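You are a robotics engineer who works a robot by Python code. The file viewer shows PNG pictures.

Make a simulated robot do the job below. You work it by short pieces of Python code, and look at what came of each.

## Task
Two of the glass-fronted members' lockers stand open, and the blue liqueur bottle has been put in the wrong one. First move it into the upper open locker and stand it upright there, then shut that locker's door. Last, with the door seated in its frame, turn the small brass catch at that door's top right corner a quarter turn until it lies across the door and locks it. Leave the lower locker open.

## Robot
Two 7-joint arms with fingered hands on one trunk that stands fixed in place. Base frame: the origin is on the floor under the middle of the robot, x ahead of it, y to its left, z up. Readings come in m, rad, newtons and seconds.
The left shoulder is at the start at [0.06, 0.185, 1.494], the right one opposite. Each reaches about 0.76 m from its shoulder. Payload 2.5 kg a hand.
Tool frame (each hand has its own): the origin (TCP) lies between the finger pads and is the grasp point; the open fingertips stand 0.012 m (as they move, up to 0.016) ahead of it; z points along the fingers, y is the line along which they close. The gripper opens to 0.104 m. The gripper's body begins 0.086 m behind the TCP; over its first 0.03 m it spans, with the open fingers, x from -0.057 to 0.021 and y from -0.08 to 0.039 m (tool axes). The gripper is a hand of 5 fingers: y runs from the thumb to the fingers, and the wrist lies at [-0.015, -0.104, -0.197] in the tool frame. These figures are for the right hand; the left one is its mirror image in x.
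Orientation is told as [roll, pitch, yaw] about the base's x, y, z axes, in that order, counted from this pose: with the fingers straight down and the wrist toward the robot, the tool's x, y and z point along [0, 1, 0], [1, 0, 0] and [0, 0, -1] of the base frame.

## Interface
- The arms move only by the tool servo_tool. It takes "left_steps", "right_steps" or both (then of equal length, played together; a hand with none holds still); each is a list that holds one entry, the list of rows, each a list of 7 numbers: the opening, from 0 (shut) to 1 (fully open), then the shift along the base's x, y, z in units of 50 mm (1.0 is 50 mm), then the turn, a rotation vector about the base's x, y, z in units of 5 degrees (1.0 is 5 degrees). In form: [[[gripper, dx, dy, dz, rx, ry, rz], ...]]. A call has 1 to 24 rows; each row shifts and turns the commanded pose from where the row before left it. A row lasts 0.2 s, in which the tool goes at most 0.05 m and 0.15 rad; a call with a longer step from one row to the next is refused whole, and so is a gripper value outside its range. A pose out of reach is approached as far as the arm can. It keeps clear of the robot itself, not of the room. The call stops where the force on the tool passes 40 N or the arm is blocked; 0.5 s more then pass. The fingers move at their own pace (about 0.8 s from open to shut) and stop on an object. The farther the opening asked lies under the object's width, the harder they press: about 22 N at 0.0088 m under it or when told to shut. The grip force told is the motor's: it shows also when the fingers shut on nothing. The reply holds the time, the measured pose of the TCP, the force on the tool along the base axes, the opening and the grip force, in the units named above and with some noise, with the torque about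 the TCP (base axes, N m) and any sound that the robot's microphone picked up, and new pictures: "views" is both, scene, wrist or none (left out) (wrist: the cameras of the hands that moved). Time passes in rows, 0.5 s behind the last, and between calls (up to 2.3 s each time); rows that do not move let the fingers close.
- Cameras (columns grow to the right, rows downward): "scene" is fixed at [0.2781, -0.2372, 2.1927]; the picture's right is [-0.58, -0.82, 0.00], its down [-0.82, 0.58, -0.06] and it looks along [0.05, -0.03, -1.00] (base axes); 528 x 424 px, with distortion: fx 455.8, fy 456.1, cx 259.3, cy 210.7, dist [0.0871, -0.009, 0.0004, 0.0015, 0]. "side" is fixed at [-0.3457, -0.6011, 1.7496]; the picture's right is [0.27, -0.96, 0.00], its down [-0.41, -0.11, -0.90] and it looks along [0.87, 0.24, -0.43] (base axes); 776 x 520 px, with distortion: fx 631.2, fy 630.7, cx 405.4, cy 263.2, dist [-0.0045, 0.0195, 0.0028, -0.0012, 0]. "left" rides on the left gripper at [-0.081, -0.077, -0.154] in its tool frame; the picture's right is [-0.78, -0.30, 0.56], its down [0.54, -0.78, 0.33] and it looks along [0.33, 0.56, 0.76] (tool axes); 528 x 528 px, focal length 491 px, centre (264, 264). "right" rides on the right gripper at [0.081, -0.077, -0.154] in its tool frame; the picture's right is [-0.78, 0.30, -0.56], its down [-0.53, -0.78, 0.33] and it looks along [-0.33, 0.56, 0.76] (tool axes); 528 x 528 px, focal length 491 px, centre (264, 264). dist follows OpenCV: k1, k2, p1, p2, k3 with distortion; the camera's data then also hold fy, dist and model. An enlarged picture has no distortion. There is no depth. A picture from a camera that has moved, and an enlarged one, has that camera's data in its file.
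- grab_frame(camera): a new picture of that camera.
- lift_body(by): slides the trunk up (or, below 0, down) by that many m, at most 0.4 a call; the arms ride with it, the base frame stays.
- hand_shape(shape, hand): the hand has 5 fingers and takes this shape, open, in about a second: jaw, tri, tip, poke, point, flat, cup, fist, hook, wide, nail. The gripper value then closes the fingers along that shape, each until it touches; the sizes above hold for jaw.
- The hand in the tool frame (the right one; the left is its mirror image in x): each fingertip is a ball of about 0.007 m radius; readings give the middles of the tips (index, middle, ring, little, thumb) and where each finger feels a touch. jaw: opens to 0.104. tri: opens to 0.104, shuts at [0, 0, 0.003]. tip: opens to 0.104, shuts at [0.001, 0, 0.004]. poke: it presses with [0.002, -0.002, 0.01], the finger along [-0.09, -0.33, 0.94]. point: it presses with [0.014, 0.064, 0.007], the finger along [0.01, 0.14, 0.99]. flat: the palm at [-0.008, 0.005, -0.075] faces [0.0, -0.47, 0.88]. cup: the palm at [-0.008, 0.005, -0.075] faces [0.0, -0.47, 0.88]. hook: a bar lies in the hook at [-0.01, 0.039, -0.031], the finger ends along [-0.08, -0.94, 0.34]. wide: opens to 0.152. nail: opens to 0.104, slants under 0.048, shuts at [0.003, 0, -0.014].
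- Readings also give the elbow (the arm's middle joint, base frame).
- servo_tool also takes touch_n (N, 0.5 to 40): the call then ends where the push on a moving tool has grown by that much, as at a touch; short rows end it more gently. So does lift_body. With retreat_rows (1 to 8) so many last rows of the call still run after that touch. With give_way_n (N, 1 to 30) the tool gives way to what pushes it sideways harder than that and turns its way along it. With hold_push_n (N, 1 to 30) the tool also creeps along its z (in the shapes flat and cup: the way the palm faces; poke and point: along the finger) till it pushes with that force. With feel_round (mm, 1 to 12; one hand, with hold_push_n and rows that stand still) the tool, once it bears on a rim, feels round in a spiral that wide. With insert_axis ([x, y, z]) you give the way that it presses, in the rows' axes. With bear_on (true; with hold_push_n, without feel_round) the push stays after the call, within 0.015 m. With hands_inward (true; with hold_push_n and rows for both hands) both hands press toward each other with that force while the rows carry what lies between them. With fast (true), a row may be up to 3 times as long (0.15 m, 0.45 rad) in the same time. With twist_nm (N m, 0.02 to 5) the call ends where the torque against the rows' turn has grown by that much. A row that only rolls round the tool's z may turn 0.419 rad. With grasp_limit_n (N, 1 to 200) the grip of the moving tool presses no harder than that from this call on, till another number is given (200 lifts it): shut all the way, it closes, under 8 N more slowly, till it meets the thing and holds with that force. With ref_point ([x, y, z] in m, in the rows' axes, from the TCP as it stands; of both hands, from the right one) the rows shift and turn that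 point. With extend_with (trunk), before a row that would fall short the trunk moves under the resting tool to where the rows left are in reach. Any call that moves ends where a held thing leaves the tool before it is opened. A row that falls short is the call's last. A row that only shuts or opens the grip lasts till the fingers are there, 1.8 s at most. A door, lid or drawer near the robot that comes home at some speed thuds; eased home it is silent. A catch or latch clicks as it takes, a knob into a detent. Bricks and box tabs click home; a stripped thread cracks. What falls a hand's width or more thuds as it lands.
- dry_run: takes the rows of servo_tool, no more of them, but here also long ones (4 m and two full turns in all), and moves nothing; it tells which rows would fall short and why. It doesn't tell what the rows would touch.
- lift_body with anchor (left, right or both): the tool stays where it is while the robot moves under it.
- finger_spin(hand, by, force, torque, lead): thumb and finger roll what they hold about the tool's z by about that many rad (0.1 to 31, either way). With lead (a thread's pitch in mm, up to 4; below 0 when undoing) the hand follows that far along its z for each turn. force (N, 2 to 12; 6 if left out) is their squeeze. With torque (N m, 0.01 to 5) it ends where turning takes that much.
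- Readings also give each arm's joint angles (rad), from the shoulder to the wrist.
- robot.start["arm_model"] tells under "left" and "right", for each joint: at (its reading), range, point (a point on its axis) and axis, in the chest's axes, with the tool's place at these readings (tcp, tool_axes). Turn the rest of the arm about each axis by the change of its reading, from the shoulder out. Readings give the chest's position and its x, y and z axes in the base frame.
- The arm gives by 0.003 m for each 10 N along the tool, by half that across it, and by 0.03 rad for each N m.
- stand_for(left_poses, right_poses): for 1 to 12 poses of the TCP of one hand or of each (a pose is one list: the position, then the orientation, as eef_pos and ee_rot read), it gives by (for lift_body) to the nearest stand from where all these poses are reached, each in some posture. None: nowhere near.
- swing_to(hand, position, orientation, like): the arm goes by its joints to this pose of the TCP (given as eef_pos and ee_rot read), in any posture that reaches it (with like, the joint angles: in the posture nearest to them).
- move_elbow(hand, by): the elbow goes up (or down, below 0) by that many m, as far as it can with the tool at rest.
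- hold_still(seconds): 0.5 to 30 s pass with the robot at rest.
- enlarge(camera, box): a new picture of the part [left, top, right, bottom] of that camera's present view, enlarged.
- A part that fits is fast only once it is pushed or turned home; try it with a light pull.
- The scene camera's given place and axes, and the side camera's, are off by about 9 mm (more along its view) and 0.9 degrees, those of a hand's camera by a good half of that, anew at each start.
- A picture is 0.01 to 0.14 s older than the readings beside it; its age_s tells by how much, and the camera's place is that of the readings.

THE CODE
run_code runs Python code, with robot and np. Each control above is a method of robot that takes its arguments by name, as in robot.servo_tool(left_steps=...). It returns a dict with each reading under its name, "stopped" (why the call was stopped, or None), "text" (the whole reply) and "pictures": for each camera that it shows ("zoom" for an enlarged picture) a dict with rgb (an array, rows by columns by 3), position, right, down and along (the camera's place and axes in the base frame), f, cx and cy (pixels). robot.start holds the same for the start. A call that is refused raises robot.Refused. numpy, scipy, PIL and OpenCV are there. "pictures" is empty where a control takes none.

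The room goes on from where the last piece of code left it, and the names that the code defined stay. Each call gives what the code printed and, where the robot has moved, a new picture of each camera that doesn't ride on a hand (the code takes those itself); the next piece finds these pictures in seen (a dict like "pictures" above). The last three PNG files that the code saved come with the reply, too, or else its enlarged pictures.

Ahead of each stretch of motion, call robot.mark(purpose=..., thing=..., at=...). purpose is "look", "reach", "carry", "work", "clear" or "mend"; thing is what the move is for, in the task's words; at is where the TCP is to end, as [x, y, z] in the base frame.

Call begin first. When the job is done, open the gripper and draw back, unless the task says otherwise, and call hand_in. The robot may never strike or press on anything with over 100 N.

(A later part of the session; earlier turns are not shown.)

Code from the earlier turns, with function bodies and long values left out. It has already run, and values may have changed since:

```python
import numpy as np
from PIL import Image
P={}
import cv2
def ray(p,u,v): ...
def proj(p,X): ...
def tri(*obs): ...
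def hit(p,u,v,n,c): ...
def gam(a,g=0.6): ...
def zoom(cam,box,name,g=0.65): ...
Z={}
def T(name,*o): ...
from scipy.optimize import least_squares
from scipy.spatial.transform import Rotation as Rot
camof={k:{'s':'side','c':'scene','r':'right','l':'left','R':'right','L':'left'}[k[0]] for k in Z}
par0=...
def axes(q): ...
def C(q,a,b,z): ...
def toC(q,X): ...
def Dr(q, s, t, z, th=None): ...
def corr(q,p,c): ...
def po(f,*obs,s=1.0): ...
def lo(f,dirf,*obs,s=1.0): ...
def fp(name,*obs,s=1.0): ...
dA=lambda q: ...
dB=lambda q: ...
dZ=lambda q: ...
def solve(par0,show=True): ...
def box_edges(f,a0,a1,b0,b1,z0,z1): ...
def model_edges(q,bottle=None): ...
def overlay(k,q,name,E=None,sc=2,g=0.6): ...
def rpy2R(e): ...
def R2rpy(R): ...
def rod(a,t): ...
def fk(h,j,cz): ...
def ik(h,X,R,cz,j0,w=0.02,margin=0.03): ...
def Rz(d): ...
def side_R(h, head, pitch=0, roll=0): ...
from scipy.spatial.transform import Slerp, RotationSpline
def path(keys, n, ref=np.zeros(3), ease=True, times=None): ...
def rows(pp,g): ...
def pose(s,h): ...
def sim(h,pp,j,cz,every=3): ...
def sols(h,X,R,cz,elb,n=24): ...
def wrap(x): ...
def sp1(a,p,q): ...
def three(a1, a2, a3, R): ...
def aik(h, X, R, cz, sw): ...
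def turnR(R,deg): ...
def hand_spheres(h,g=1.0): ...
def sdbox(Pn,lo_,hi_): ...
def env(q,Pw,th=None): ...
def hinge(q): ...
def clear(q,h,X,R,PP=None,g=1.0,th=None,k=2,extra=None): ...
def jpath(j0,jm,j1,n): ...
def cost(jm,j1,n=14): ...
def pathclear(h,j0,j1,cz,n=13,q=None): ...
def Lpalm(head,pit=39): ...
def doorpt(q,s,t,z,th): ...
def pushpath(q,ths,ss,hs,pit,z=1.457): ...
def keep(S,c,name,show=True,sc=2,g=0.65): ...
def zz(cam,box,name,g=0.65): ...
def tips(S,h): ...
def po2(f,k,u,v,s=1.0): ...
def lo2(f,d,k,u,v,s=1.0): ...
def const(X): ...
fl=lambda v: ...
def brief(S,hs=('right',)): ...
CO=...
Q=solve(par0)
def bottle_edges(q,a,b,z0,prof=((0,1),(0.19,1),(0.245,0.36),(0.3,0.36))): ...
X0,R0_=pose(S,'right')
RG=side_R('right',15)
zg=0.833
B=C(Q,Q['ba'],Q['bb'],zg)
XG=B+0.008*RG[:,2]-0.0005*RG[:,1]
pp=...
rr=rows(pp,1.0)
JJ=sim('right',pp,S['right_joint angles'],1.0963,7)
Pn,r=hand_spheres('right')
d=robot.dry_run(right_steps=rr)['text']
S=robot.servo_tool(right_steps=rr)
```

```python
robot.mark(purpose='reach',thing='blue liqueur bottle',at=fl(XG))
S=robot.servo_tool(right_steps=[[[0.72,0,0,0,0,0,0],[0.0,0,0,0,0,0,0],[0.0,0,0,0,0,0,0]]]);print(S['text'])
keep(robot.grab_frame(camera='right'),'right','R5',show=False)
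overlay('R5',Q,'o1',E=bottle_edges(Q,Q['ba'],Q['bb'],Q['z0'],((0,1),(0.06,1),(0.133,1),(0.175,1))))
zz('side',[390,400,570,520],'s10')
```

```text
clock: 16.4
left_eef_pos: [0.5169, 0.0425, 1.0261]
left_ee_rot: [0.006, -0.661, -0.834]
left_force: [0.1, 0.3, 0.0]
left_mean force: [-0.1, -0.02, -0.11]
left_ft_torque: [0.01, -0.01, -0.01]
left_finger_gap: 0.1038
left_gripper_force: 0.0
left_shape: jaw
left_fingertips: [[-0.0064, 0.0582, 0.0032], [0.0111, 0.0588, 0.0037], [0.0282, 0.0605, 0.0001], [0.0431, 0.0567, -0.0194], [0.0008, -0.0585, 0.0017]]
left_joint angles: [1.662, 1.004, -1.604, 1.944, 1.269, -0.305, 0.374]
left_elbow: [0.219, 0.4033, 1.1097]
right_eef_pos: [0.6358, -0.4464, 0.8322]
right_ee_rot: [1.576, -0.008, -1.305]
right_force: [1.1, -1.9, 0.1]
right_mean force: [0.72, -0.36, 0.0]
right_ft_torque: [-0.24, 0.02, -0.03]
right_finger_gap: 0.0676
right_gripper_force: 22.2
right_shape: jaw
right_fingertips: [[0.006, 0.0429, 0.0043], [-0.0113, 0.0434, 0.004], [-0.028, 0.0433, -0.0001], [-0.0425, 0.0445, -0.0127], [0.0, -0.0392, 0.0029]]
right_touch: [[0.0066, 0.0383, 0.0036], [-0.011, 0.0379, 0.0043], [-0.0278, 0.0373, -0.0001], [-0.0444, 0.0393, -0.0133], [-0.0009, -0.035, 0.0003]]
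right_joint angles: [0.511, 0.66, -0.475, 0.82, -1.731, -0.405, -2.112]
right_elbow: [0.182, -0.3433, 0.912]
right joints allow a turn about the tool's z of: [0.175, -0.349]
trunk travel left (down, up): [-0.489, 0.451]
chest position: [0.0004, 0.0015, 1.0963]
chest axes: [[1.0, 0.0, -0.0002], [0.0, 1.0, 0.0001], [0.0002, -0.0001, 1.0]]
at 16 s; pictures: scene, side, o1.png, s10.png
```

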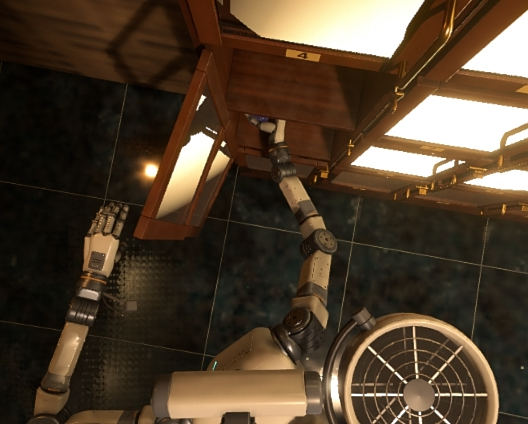

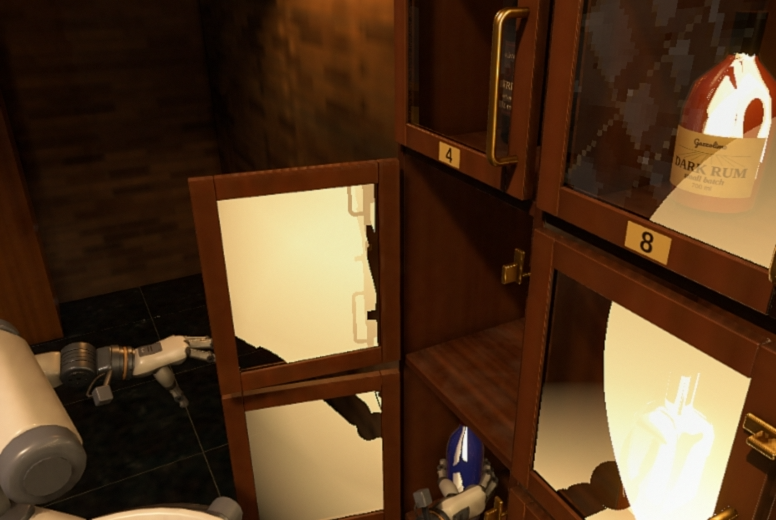

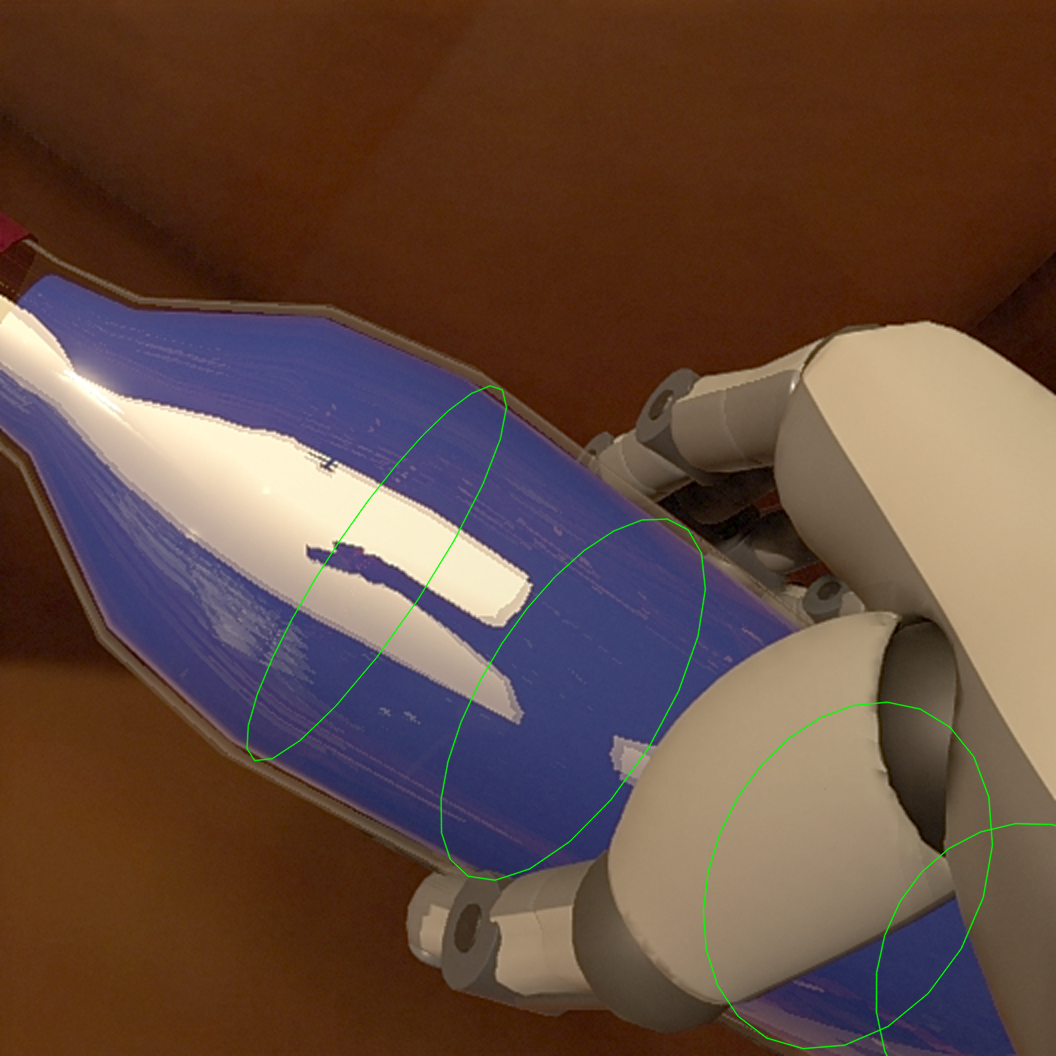

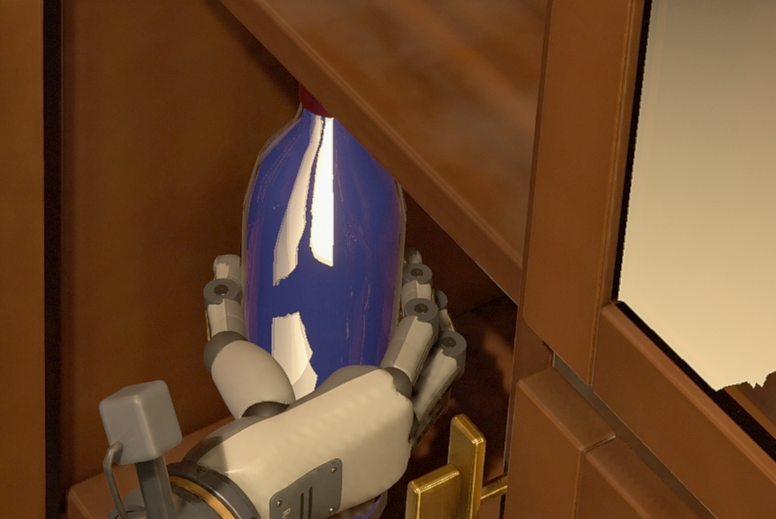

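```python
XGm,RGm=pose(S,'right')
robot.mark(purpose='carry',thing='blue liqueur bottle',at=fl(XG+[0,0,0.024]))
S=robot.servo_tool(right_steps=[[[0,0,0,0.08,0,0,0],[0,0,0,0.16,0,0,0],[0,0,0,0.16,0,0,0],[0,0,0,0.08,0,0,0]]]);brief(S)
keep(robot.grab_frame(camera='right'),'right','R6',show=False)
a=gam(Z['R5']['rgb']).astype(float);b=gam(Z['R6']['rgb']).astype(float)
Image.fromarray(np.hstack([a,b]).astype(np.uint8)).resize((1584,792),Image.LANCZOS).save('cmp.png')
zz('side',[390,400,570,520],'s11')
```

```text
stopped: None t 18.4 chest 1.0962
right [0.6355, -0.4451, 0.8572] C [0.0534 0.1042 0.8572] [1.575, 0.003, -1.308] F [0.4, -0.6, -10.8] T [0.02, -0.02, 0.04] gap 0.065 22.1 
  j [0.443, 0.661, -0.311, 0.981, -1.522, -0.312, -2.423] elb [0.1702, -0.3472, 0.9106]
  > right_touch: [[0.0053, 0.0384, 0.0035], [-0.0117, 0.0377, 0.0043], [-0.0282, 0.039, 0.0006], [-0.0429, 0.0393, -0.0125], [-0.001, -0.0348, 0.0014]]
  > right joints allow a turn about the tool's z of: [0.0, -0.524]
at 18 s; pictures: scene, side, cmp.png, s11.png
```

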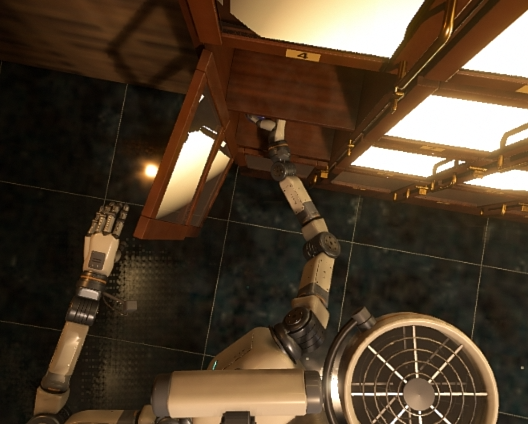

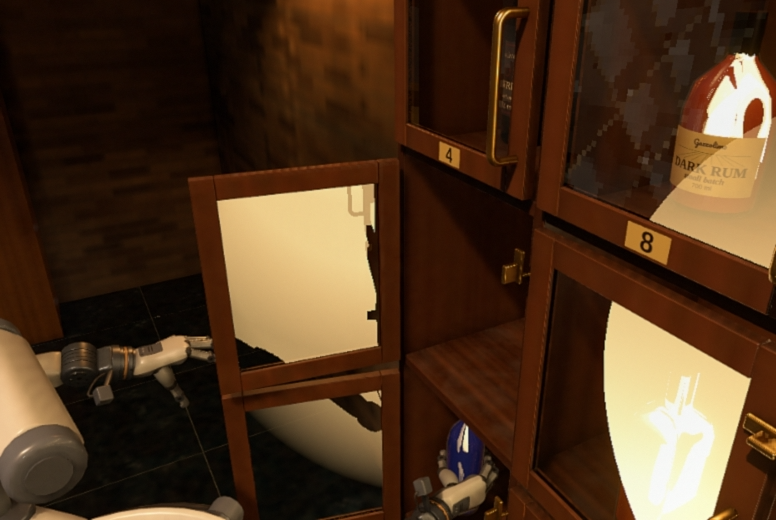

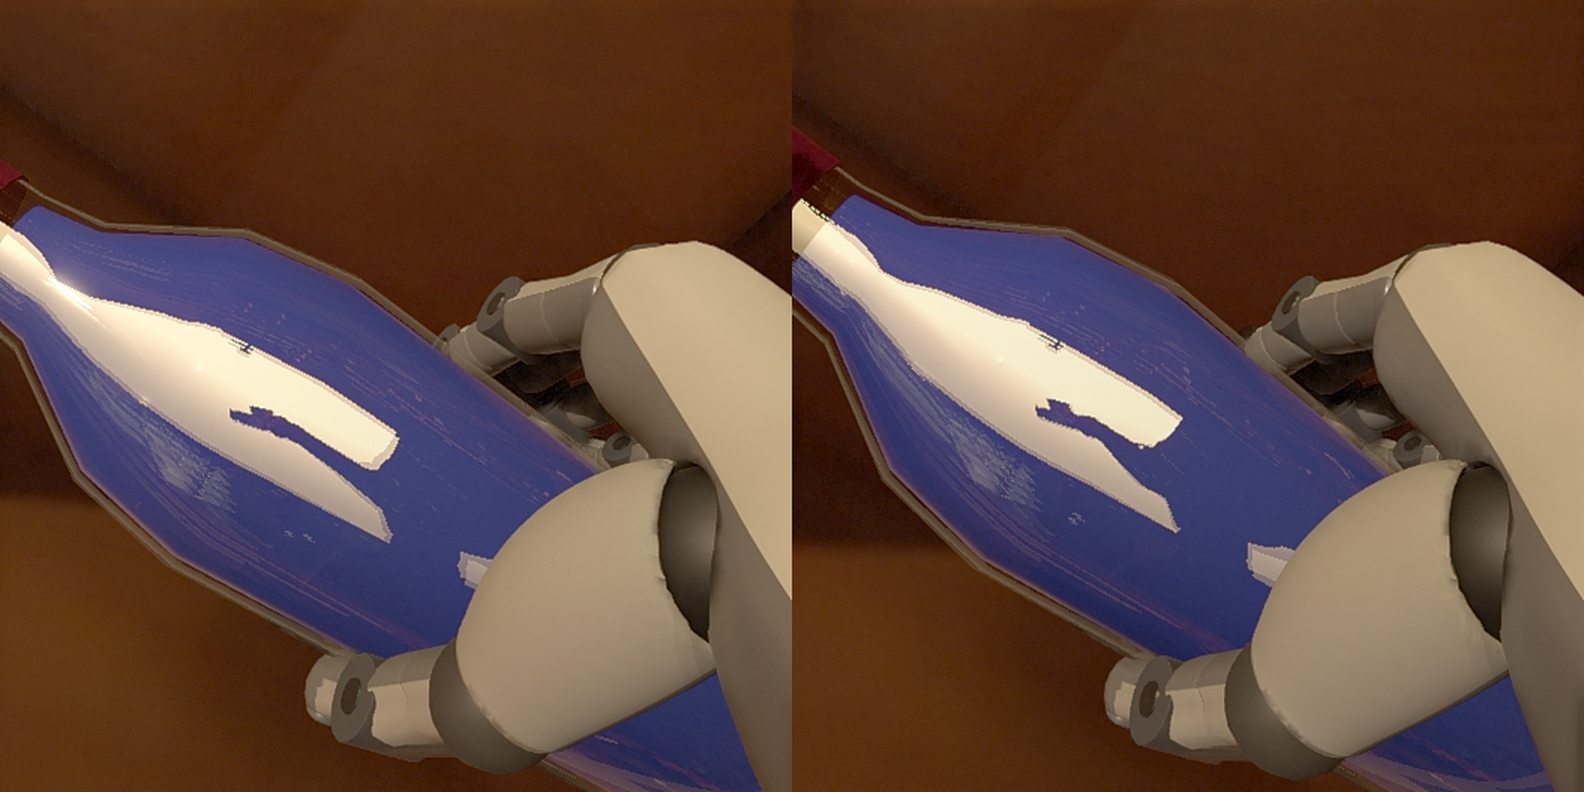

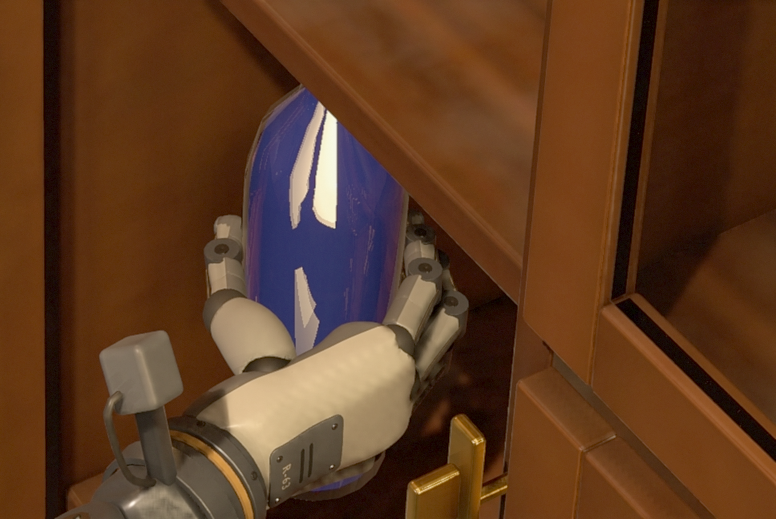

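```python
X0,R0_=XG+[0,0,0.024],RG
XO=C(Q,0.15,-0.085,0.857);RO=side_R('right',11)
pp=path([(X0,R0_),(C(Q,0.11,0.03,0.857),side_R('right',13.5)),(XO,RO)],13)
rr=rows(pp,0.0);JJ=sim('right',pp,S['right_joint angles'],1.0963,13)
BOT=(np.array([[x,0,-0.008] for x in (-0.095,-0.05,0,0.04,0.09,0.17)]),np.array([0.038,0.038,0.038,0.038,0.025,0.015]))
print([clear(Q,'right',X,R,fk('right',j,1.0963)[2],g=0.68,k=1,extra=BOT)[0] for (X,R),j in list(zip(pp,JJ))[::2]])
print([clear(Q,'right',XO+[0,0,d],RO,fk('right',JJ[-1],1.0963+d)[2],g=0.68,k=1,extra=BOT)[0] for d in np.arange(0,0.41,0.04)])
d=robot.dry_run(right_steps=rr)['text'];print(d.split('\n')[0]);assert d.startswith('every row')
robot.mark(purpose='carry',thing='blue liqueur bottle',at=fl(XO))
S=robot.servo_tool(right_steps=rr);brief(S)
keep(robot.grab_frame(camera='right'),'right','R7',show=False)
a=gam(Z['R6']['rgb']).astype(float);b=gam(Z['R7']['rgb']).astype(float)
Image.fromarray(np.hstack([a,b]).astype(np.uint8)).resize((1584,792),Image.LANCZOS).save('cmp.png')
zz('side',[330,370,555,520],'s12')
```

```text
rows 13 max step 0.021992734955802458 0.008044998988997177
0 [ 0.45  0.66 -0.32  0.97 -1.53 -0.31 -2.42] 0.0 0.0 elb [ 0.17 -0.35  0.91] wr [ 0.42 -0.4   0.84] tcpC [0.054 0.105 0.857]
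13 [-0.55  0.77 -0.    1.97 -1.17 -0.77 -2.78] 0.0 0.0 elb [-0.02 -0.37  0.92] wr [ 0.22 -0.32  0.84] tcpC [ 0.15  -0.085  0.857]
[(0.021, 'Lwall', 4), (0.024, 'below', 23), (0.024, 'below', 23), (0.024, 'below', 23), (0.024, 'below', 23), (0.033, 'below', 23), (0.049, 'below', 23)]
[(0.053, 'below', 23), (0.075, 'shelf1', 28), (0.075, 'shelf1', 28), (0.065, 'shelf1', 27), (0.054, 'shelf1', 26), (0.041, 'shelf1', 0), (0.038, 'shelf1', 1), (0.041, 'shelf1', 2), (0.052, 'shelf1', 23), (0.054, 'shelf1', 23), (0.07, 'above', 28)]
every row is in reach
stopped: None t 21.4 chest 1.0951
right [0.4332, -0.3797, 0.8568] C [ 0.1492 -0.0856  0.8568] [1.574, 0.005, -1.385] F [0.9, -0.7, -10.8] T [0.06, -0.06, 0.0] gap 0.0645 22.0 
  j [-0.541, 0.74, 0.019, 1.976, -1.166, -0.747, -2.815] elb [-0.025, -0.365, 0.9164]
  > right_touch: [[0.0055, 0.0395, 0.0035], [-0.0117, 0.0377, 0.0049], [-0.0287, 0.0381, 0.0004], [-0.0428, 0.0388, -0.0109], [0.0005, -0.0352, 0.0002]]
  > right joints allow a turn about the tool's z of: [1.396, -2.094]
at 21 s; pictures: scene, side, cmp.png, s12.png
```

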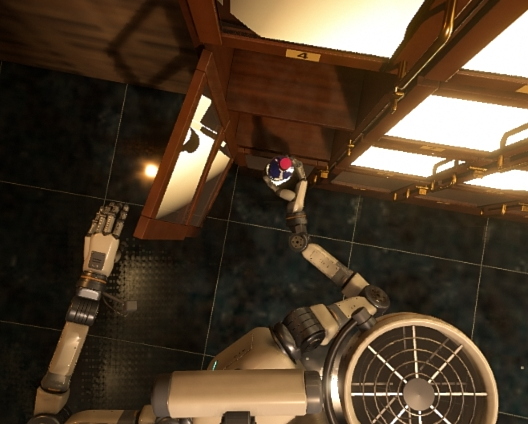

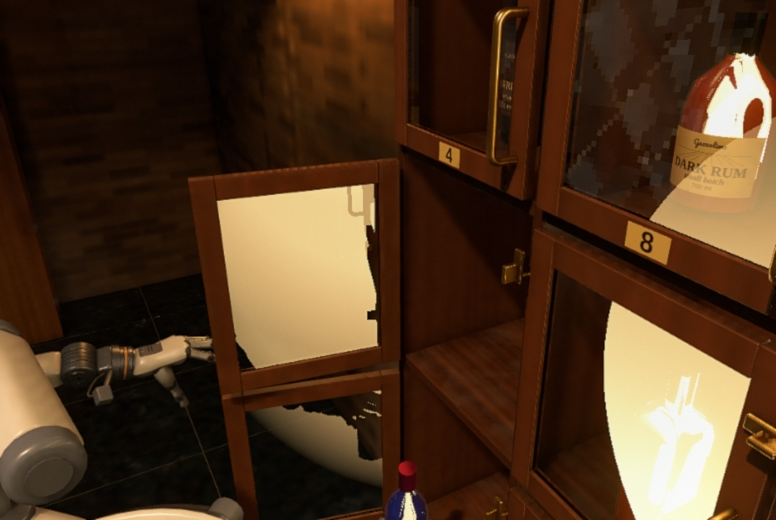

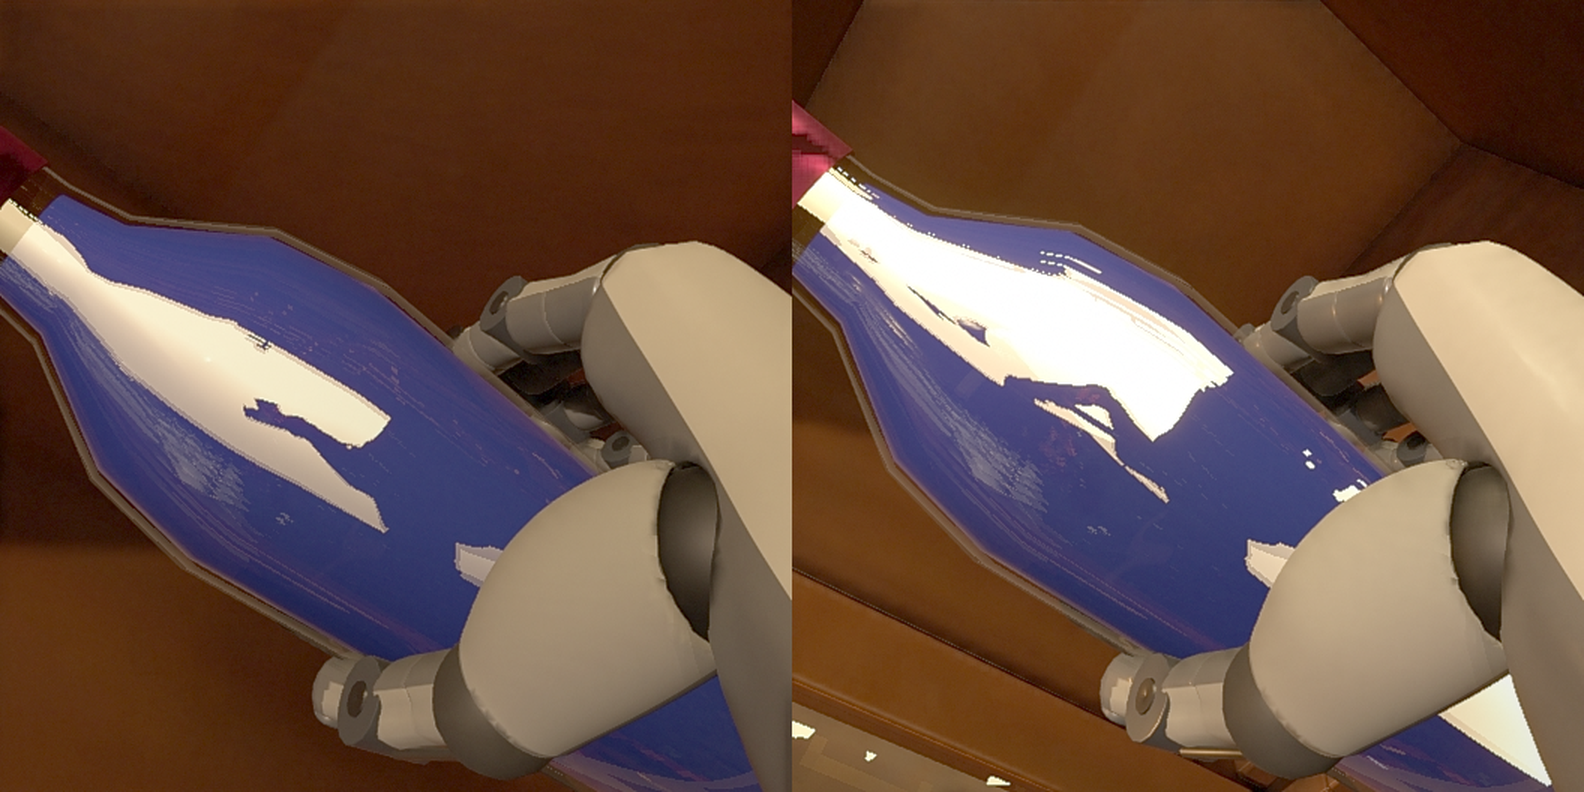

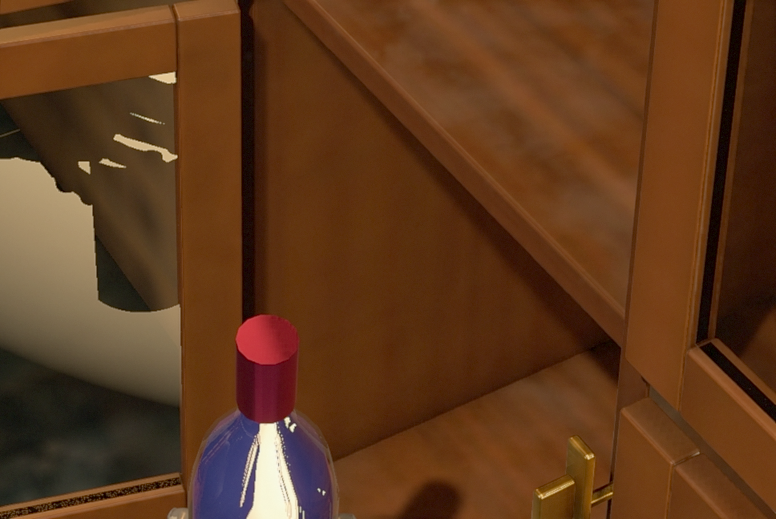

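```python
def capcenter(p):
    a=p['rgb'].astype(float);m=(a[...,0]>110)&(a[...,1]<0.33*a[...,0])&(a[...,2]>a[...,1]*1.15)
    n,l,s,c=cv2.connectedComponentsWithStats(m.astype(np.uint8));i=1+np.argmax(s[1:,4]);return c[i]+0.5,s[i]
zz('scene',[240,135,330,205],'c8',1.0)
print(capcenter(Z['c8']),capcenter(Z['s12']))
def cc(k): return corr(Q,Z[k],camof[k])
top,e=tri((cc('c8'),*capcenter(Z['c8'])[0]),(cc('s12'),267,339));X,R=pose(S,'right')
print(top,e,toC(Q,top),'tool',R.T@(top-X))
```

```text
(array([267.5173, 172.9256]), array([ 235,  141,   68,   66, 3287], dtype=int32)) (array([261.1425, 342.8896]), array([ 238,  316,   45,   48, 1309], dtype=int32))
[ 0.4143 -0.3897  1.0089] [0.0008, 0.0008] [ 0.1695 -0.092   1.0089] tool [ 0.1522  0.0056 -0.0199]
at 21 s; pictures: c8.png
```

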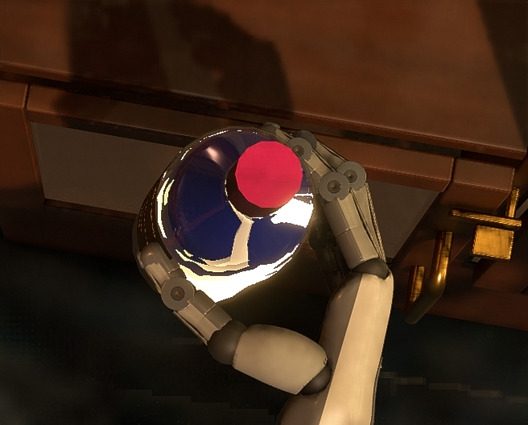

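```python
robot.mark(purpose='carry',thing='blue liqueur bottle',at=fl(XO+[0,0,0.4]))
S=robot.lift_body(by=0.4);brief(S,('right','left'))
keep(robot.grab_frame(camera='right'),'right','R8',show=False)
X,R=pose(S,'right')
u,v=proj(corr(Q,P['scene'],'scene'),X+[0,0,0.08])[0];zz('scene',[int(u-50),int(v-40),int(u+50),int(v+40)],'c9',0.8)
u,v=proj(corr(Q,P['side'],'side'),X+[0,0,0.01])[0];zz('side',[int(u-170),int(v-115),int(u+170),int(v+115)],'s13')
a=gam(Z['R7']['rgb']).astype(float);b=gam(Z['R8']['rgb']).astype(float)
Image.fromarray(np.hstack([a,b]).astype(np.uint8)).resize((1584,792),Image.LANCZOS).save('cmp.png')
print(capcenter(Z['c9']))
```

```text
stopped: None t 26.9 chest 1.4917
right [0.4335, -0.3807, 1.255] C [ 0.1497 -0.0847  1.255 ] [1.574, 0.005, -1.383] F [-0.8, -0.2, -11.0] T [0.04, -0.07, 0.03] gap 0.064 21.6 
  j [-0.543, 0.731, 0.031, 1.984, -1.157, -0.735, -2.833] elb [-0.025, -0.3671, 1.3093]
left [0.519, 0.0428, 1.4252] C [-0.2116 -0.3216  1.4252] [0.006, -0.661, -0.834] F [0.7, -0.2, 0.1] T [0.01, -0.01, 0.01] gap 0.1038 0.0 
  j [1.677, 1.002, -1.607, 1.941, 1.293, -0.311, 0.358] elb [0.2193, 0.4048, 1.5075]
  > right_touch: [[0.0044, 0.0382, 0.0035], [-0.0125, 0.037, 0.0036], [-0.0283, 0.0378, -0.0005], [-0.0434, 0.0385, -0.0097], [-0.0002, -0.0349, 0.0006]]
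(array([350.9185, 203.9408]), array([ 306,  160,   90,   89, 6220], dtype=int32))
at 27 s; pictures: scene, side, c9.png, s13.png, cmp.png
```

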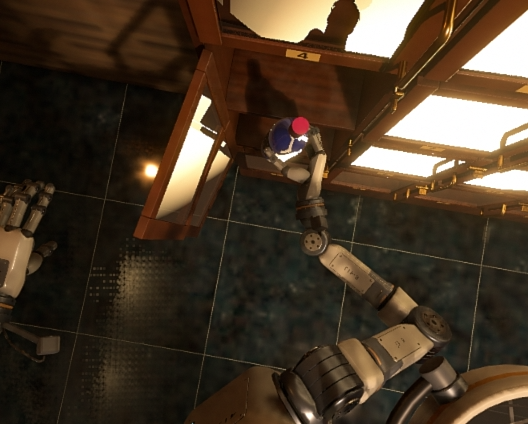

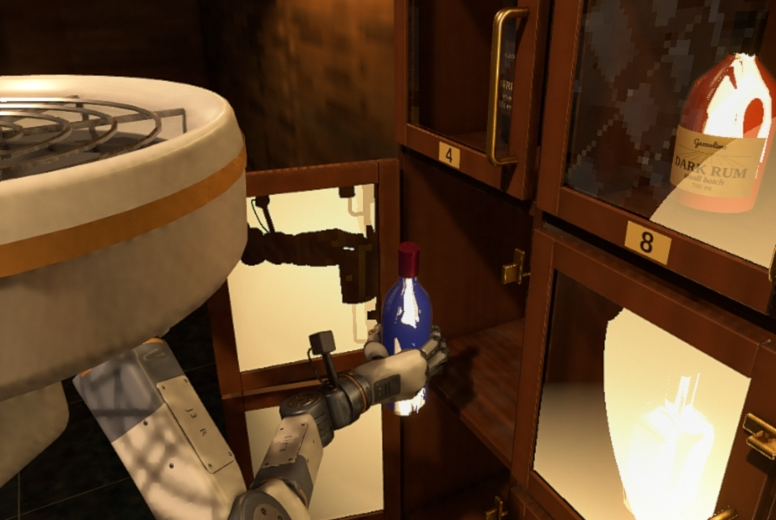

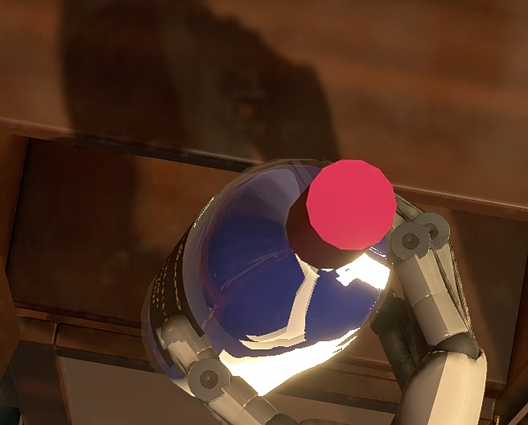

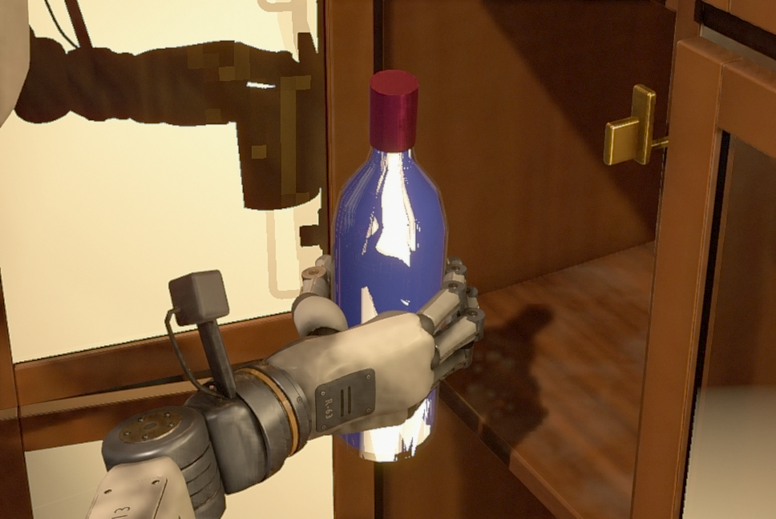

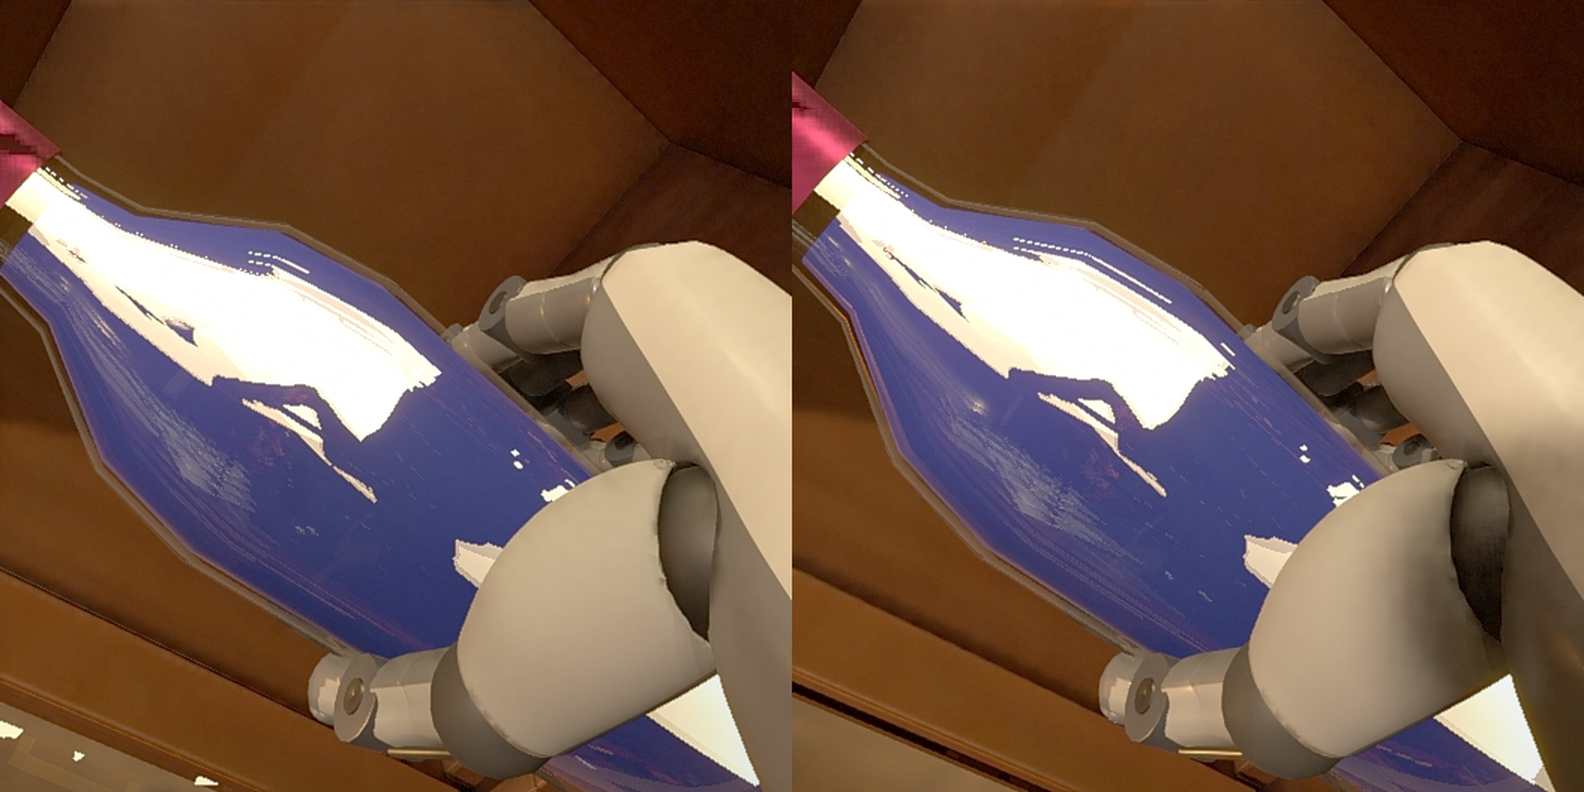

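```python
def fitbottle(X,R,tops,sil,H=0.29):
    def f(v):
        c=X+R@np.array([0,v[0],v[1]]);ax=R@np.array([1,v[2],v[3]]);ax/=np.linalg.norm(ax);o=[]
        for k,u,w in tops:
            p,d=ray(cc(k),u,w);o+=list(np.cross(c+v[4]*ax-p,d))
        for k,u,w in sil:
            p,d=ray(cc(k),u,w);n=np.cross(d,ax);n/=np.linalg.norm(n);o.append(abs((c-p)@n)-v[5])
        o+=[0.3*(v[5]-0.0366),0.3*(v[0]-0.0012),0.1*(v[4]-0.152)]
        return o
    s=least_squares(f,[0,-0.008,0,0,0.15,0.0366]);v=s.x
    print('centre',v[:2],'tilt deg y,z',np.degrees(v[2:4]),'top',v[4],'r',v[5],'res',np.round(s.fun*1000,1))
    ax=np.array([1,v[2],v[3]]);return np.array([0,v[0],v[1]]),ax/np.linalg.norm(ax),v[4]
k=1/1.5
cb_,ax_,top_=fitbottle(X,R,[('c9',351,204),('s13',394,82)],[('s13',335,235),('s13',447,235),('s13',432,425),('R8',(1193-792)*k,284*k),('R8',(1380-792)*k,460*k),('R8',(981-792)*k,558*k),('R8',(1125-792)*k,643*k)])
base=X+R@(cb_+ax_*(top_-0.29));print('base',toC(Q,base))
def circ(c,ax,r):
    e1=np.cross(ax,[1,0,0]);e1/=np.linalg.norm(e1);e2=np.cross(ax,e1);t=np.linspace(0,2*np.pi,25);pp=[c+r*(e1*np.cos(x)+e2*np.sin(x)) for x in t];return list(zip(pp[:-1],pp[1:]))
E=circ(base,R@ax_,0.0366)+circ(base+0.175*R@ax_,R@ax_,0.0366)+circ(base+0.29*R@ax_,R@ax_,0.0145)
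overlay('s13',Q,'o1',E=E);overlay('c9',Q,'o2',E=E)
```

```text
centre [ 0.0003 -0.0085] tilt deg y,z [ 2.0595 -6.8016] top 0.15290531269171578 r 0.036382480891282674 res [ 0.2  0.3 -0.   0.3 -0.   0.5 -1.7  0.8 -0.8 -0.1  0.6  1.3 -0.  -0.1
 -0.3  0.1]
base [ 0.14   -0.0844  1.119 ]
at 27 s; pictures: o1.png, o2.png
```

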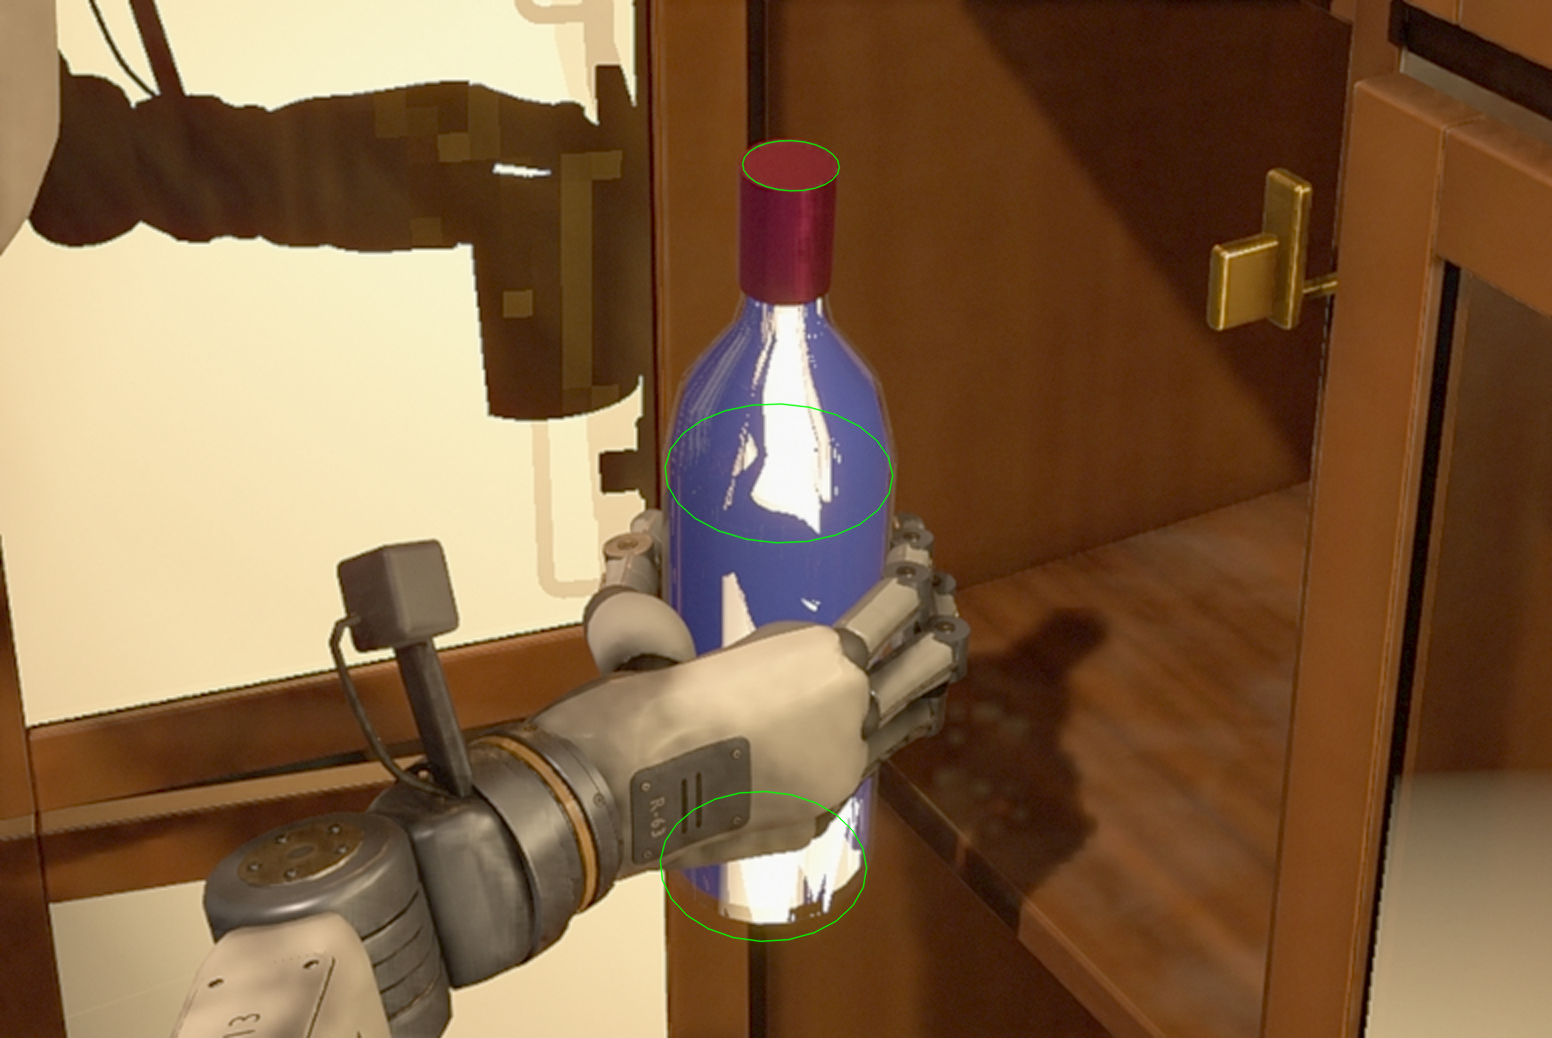

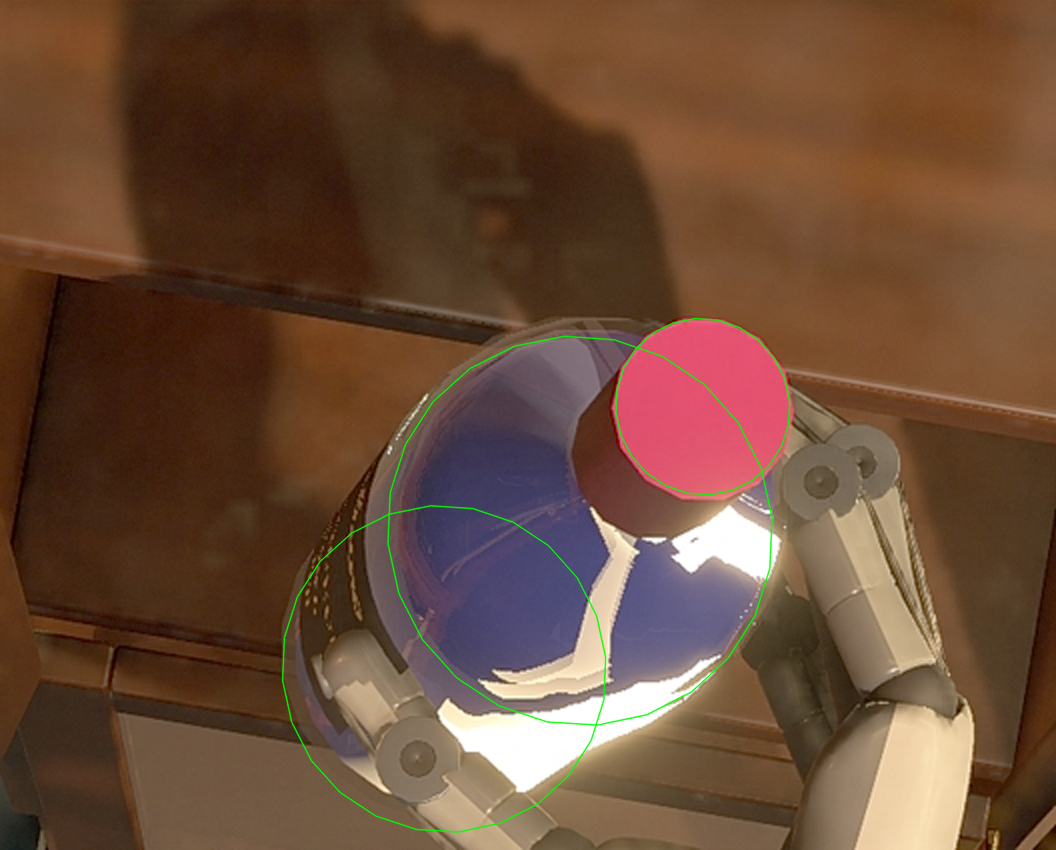

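```python
def align(R,axt):
    a=R@axt;w=np.cross(a,[0,0,1.]);return Rot.from_rotvec(w/np.linalg.norm(w)*np.arcsin(np.linalg.norm(w))).as_matrix()@R
axp=np.array([1,np.tan(np.radians(2.3)),-np.tan(np.radians(8.0))]);axp/=np.linalg.norm(axp)
RP=align(side_R('right',10),axp);XP=C(Q,0.13,0.118,1.242)
X0,R0_=pose(S,'right');R0_=RO
Rmid=Slerp([0,1],Rot.from_matrix([R0_,RP]))(0.35).as_matrix()
pp=path([(X0,R0_),(C(Q,0.14,0.04,1.256),Rmid),(XP,RP)],13,times=[0,6,10])
rr=rows(pp,0.0);JJ=sim('right',pp,S['right_joint angles'],1.4917,4)
BOT=(np.array([cb_+ax_*x for x in (-0.098,-0.05,0,0.04,0.09,0.14)]),np.array([0.038,0.038,0.038,0.038,0.025,0.015]))
print([clear(Q,'right',X,R,fk('right',j,1.4917)[2],g=0.68,k=2,extra=BOT) for (X,R),j in list(zip(pp,JJ))[1::2]])
d=robot.dry_run(right_steps=rr)['text'];print(d.split('\n')[0]);assert d.startswith('every row')
robot.mark(purpose='carry',thing='blue liqueur bottle',at=fl(XP-[0,0,0.008]))
S=robot.servo_tool(right_steps=rr);brief(S)
keep(robot.grab_frame(camera='right'),'right','R9',show=True)
X,R=pose(S,'right')
u,v=proj(corr(Q,P['side'],'side'),X+[0,0,0.01])[0];zz('side',[int(u-170),int(v-115),int(u+170),int(v+115)],'s14')
zz('scene',[230,40,370,150],'c10')
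```

```text
rows 13 max step 0.021069213961037996 0.02518235961587844
0 [-0.55  0.73  0.03  1.98 -1.17 -0.73 -2.82] 0.0 0.0 elb [-0.03 -0.37  1.31] wr [ 0.22 -0.32  1.24] tcpC [ 0.15  -0.085  1.255]
4 [-0.38  0.8   0.02  1.81 -1.08 -0.64 -2.83] 0.0 0.0 elb [ 0.01 -0.38  1.31] wr [ 0.26 -0.35  1.24] tcpC [ 0.146 -0.032  1.256]
8 [-0.06  0.84 -0.09  1.49 -1.   -0.48 -2.86] 0.0 0.0 elb [ 0.07 -0.39  1.31] wr [ 0.32 -0.4   1.25] tcpC [0.139 0.05  1.256]
12 [ 0.26  0.8  -0.19  1.12 -1.06 -0.3  -2.89] 0.0 0.0 elb [ 0.13 -0.38  1.31] wr [ 0.37 -0.44  1.25] tcpC [0.131 0.113 1.243]
13 [ 0.29  0.79 -0.2   1.09 -1.09 -0.28 -2.88] 0.0 0.0 elb [ 0.13 -0.37  1.31] wr [ 0.38 -0.44  1.25] tcpC [0.13  0.118 1.242]
[[(0.061, 'shelf1', 23), (0.093, 'above', 28)], [(0.041, 'shelf1', 23), (0.078, 'above', 28)], [(0.022, 'shelf1', 23), (0.069, 'above', 28)], [(0.021, 'shelf1', 23), (0.069, 'above', 28)], [(0.018, 'shelf1', 23), (0.068, 'Rcols', 18)], [(0.011, 'shelf1', 23), (0.065, 'Rcols', 18)], [(0.007, 'shelf1', 23), (0.061, 'Rcols', 20)]]
every row is in reach
stopped: None t 30.4 chest 1.4957
right [0.5915, -0.5076, 1.243] C [0.1288 0.1169 1.243 ] [1.437, -0.035, -1.398] F [-0.6, 0.6, -12.1] T [0.04, -0.07, 0.0] gap 0.0651 21.7 
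  j [0.318, 0.852, -0.347, 1.086, -1.086, -0.358, -2.749] elb [0.1372, -0.3839, 1.3281]
  > right_touch: [[0.0053, 0.0376, 0.0043], [-0.0119, 0.0384, 0.0037], [-0.0286, 0.0379, 0.0003], [-0.0433, 0.0381, -0.0088], [-0.0008, -0.0356, -0.0005]]
  > right joints allow a turn about the tool's z of: [0.0, 0.0]
at 30 s; pictures: scene, side, R9.png, s14.png, c10.png
```

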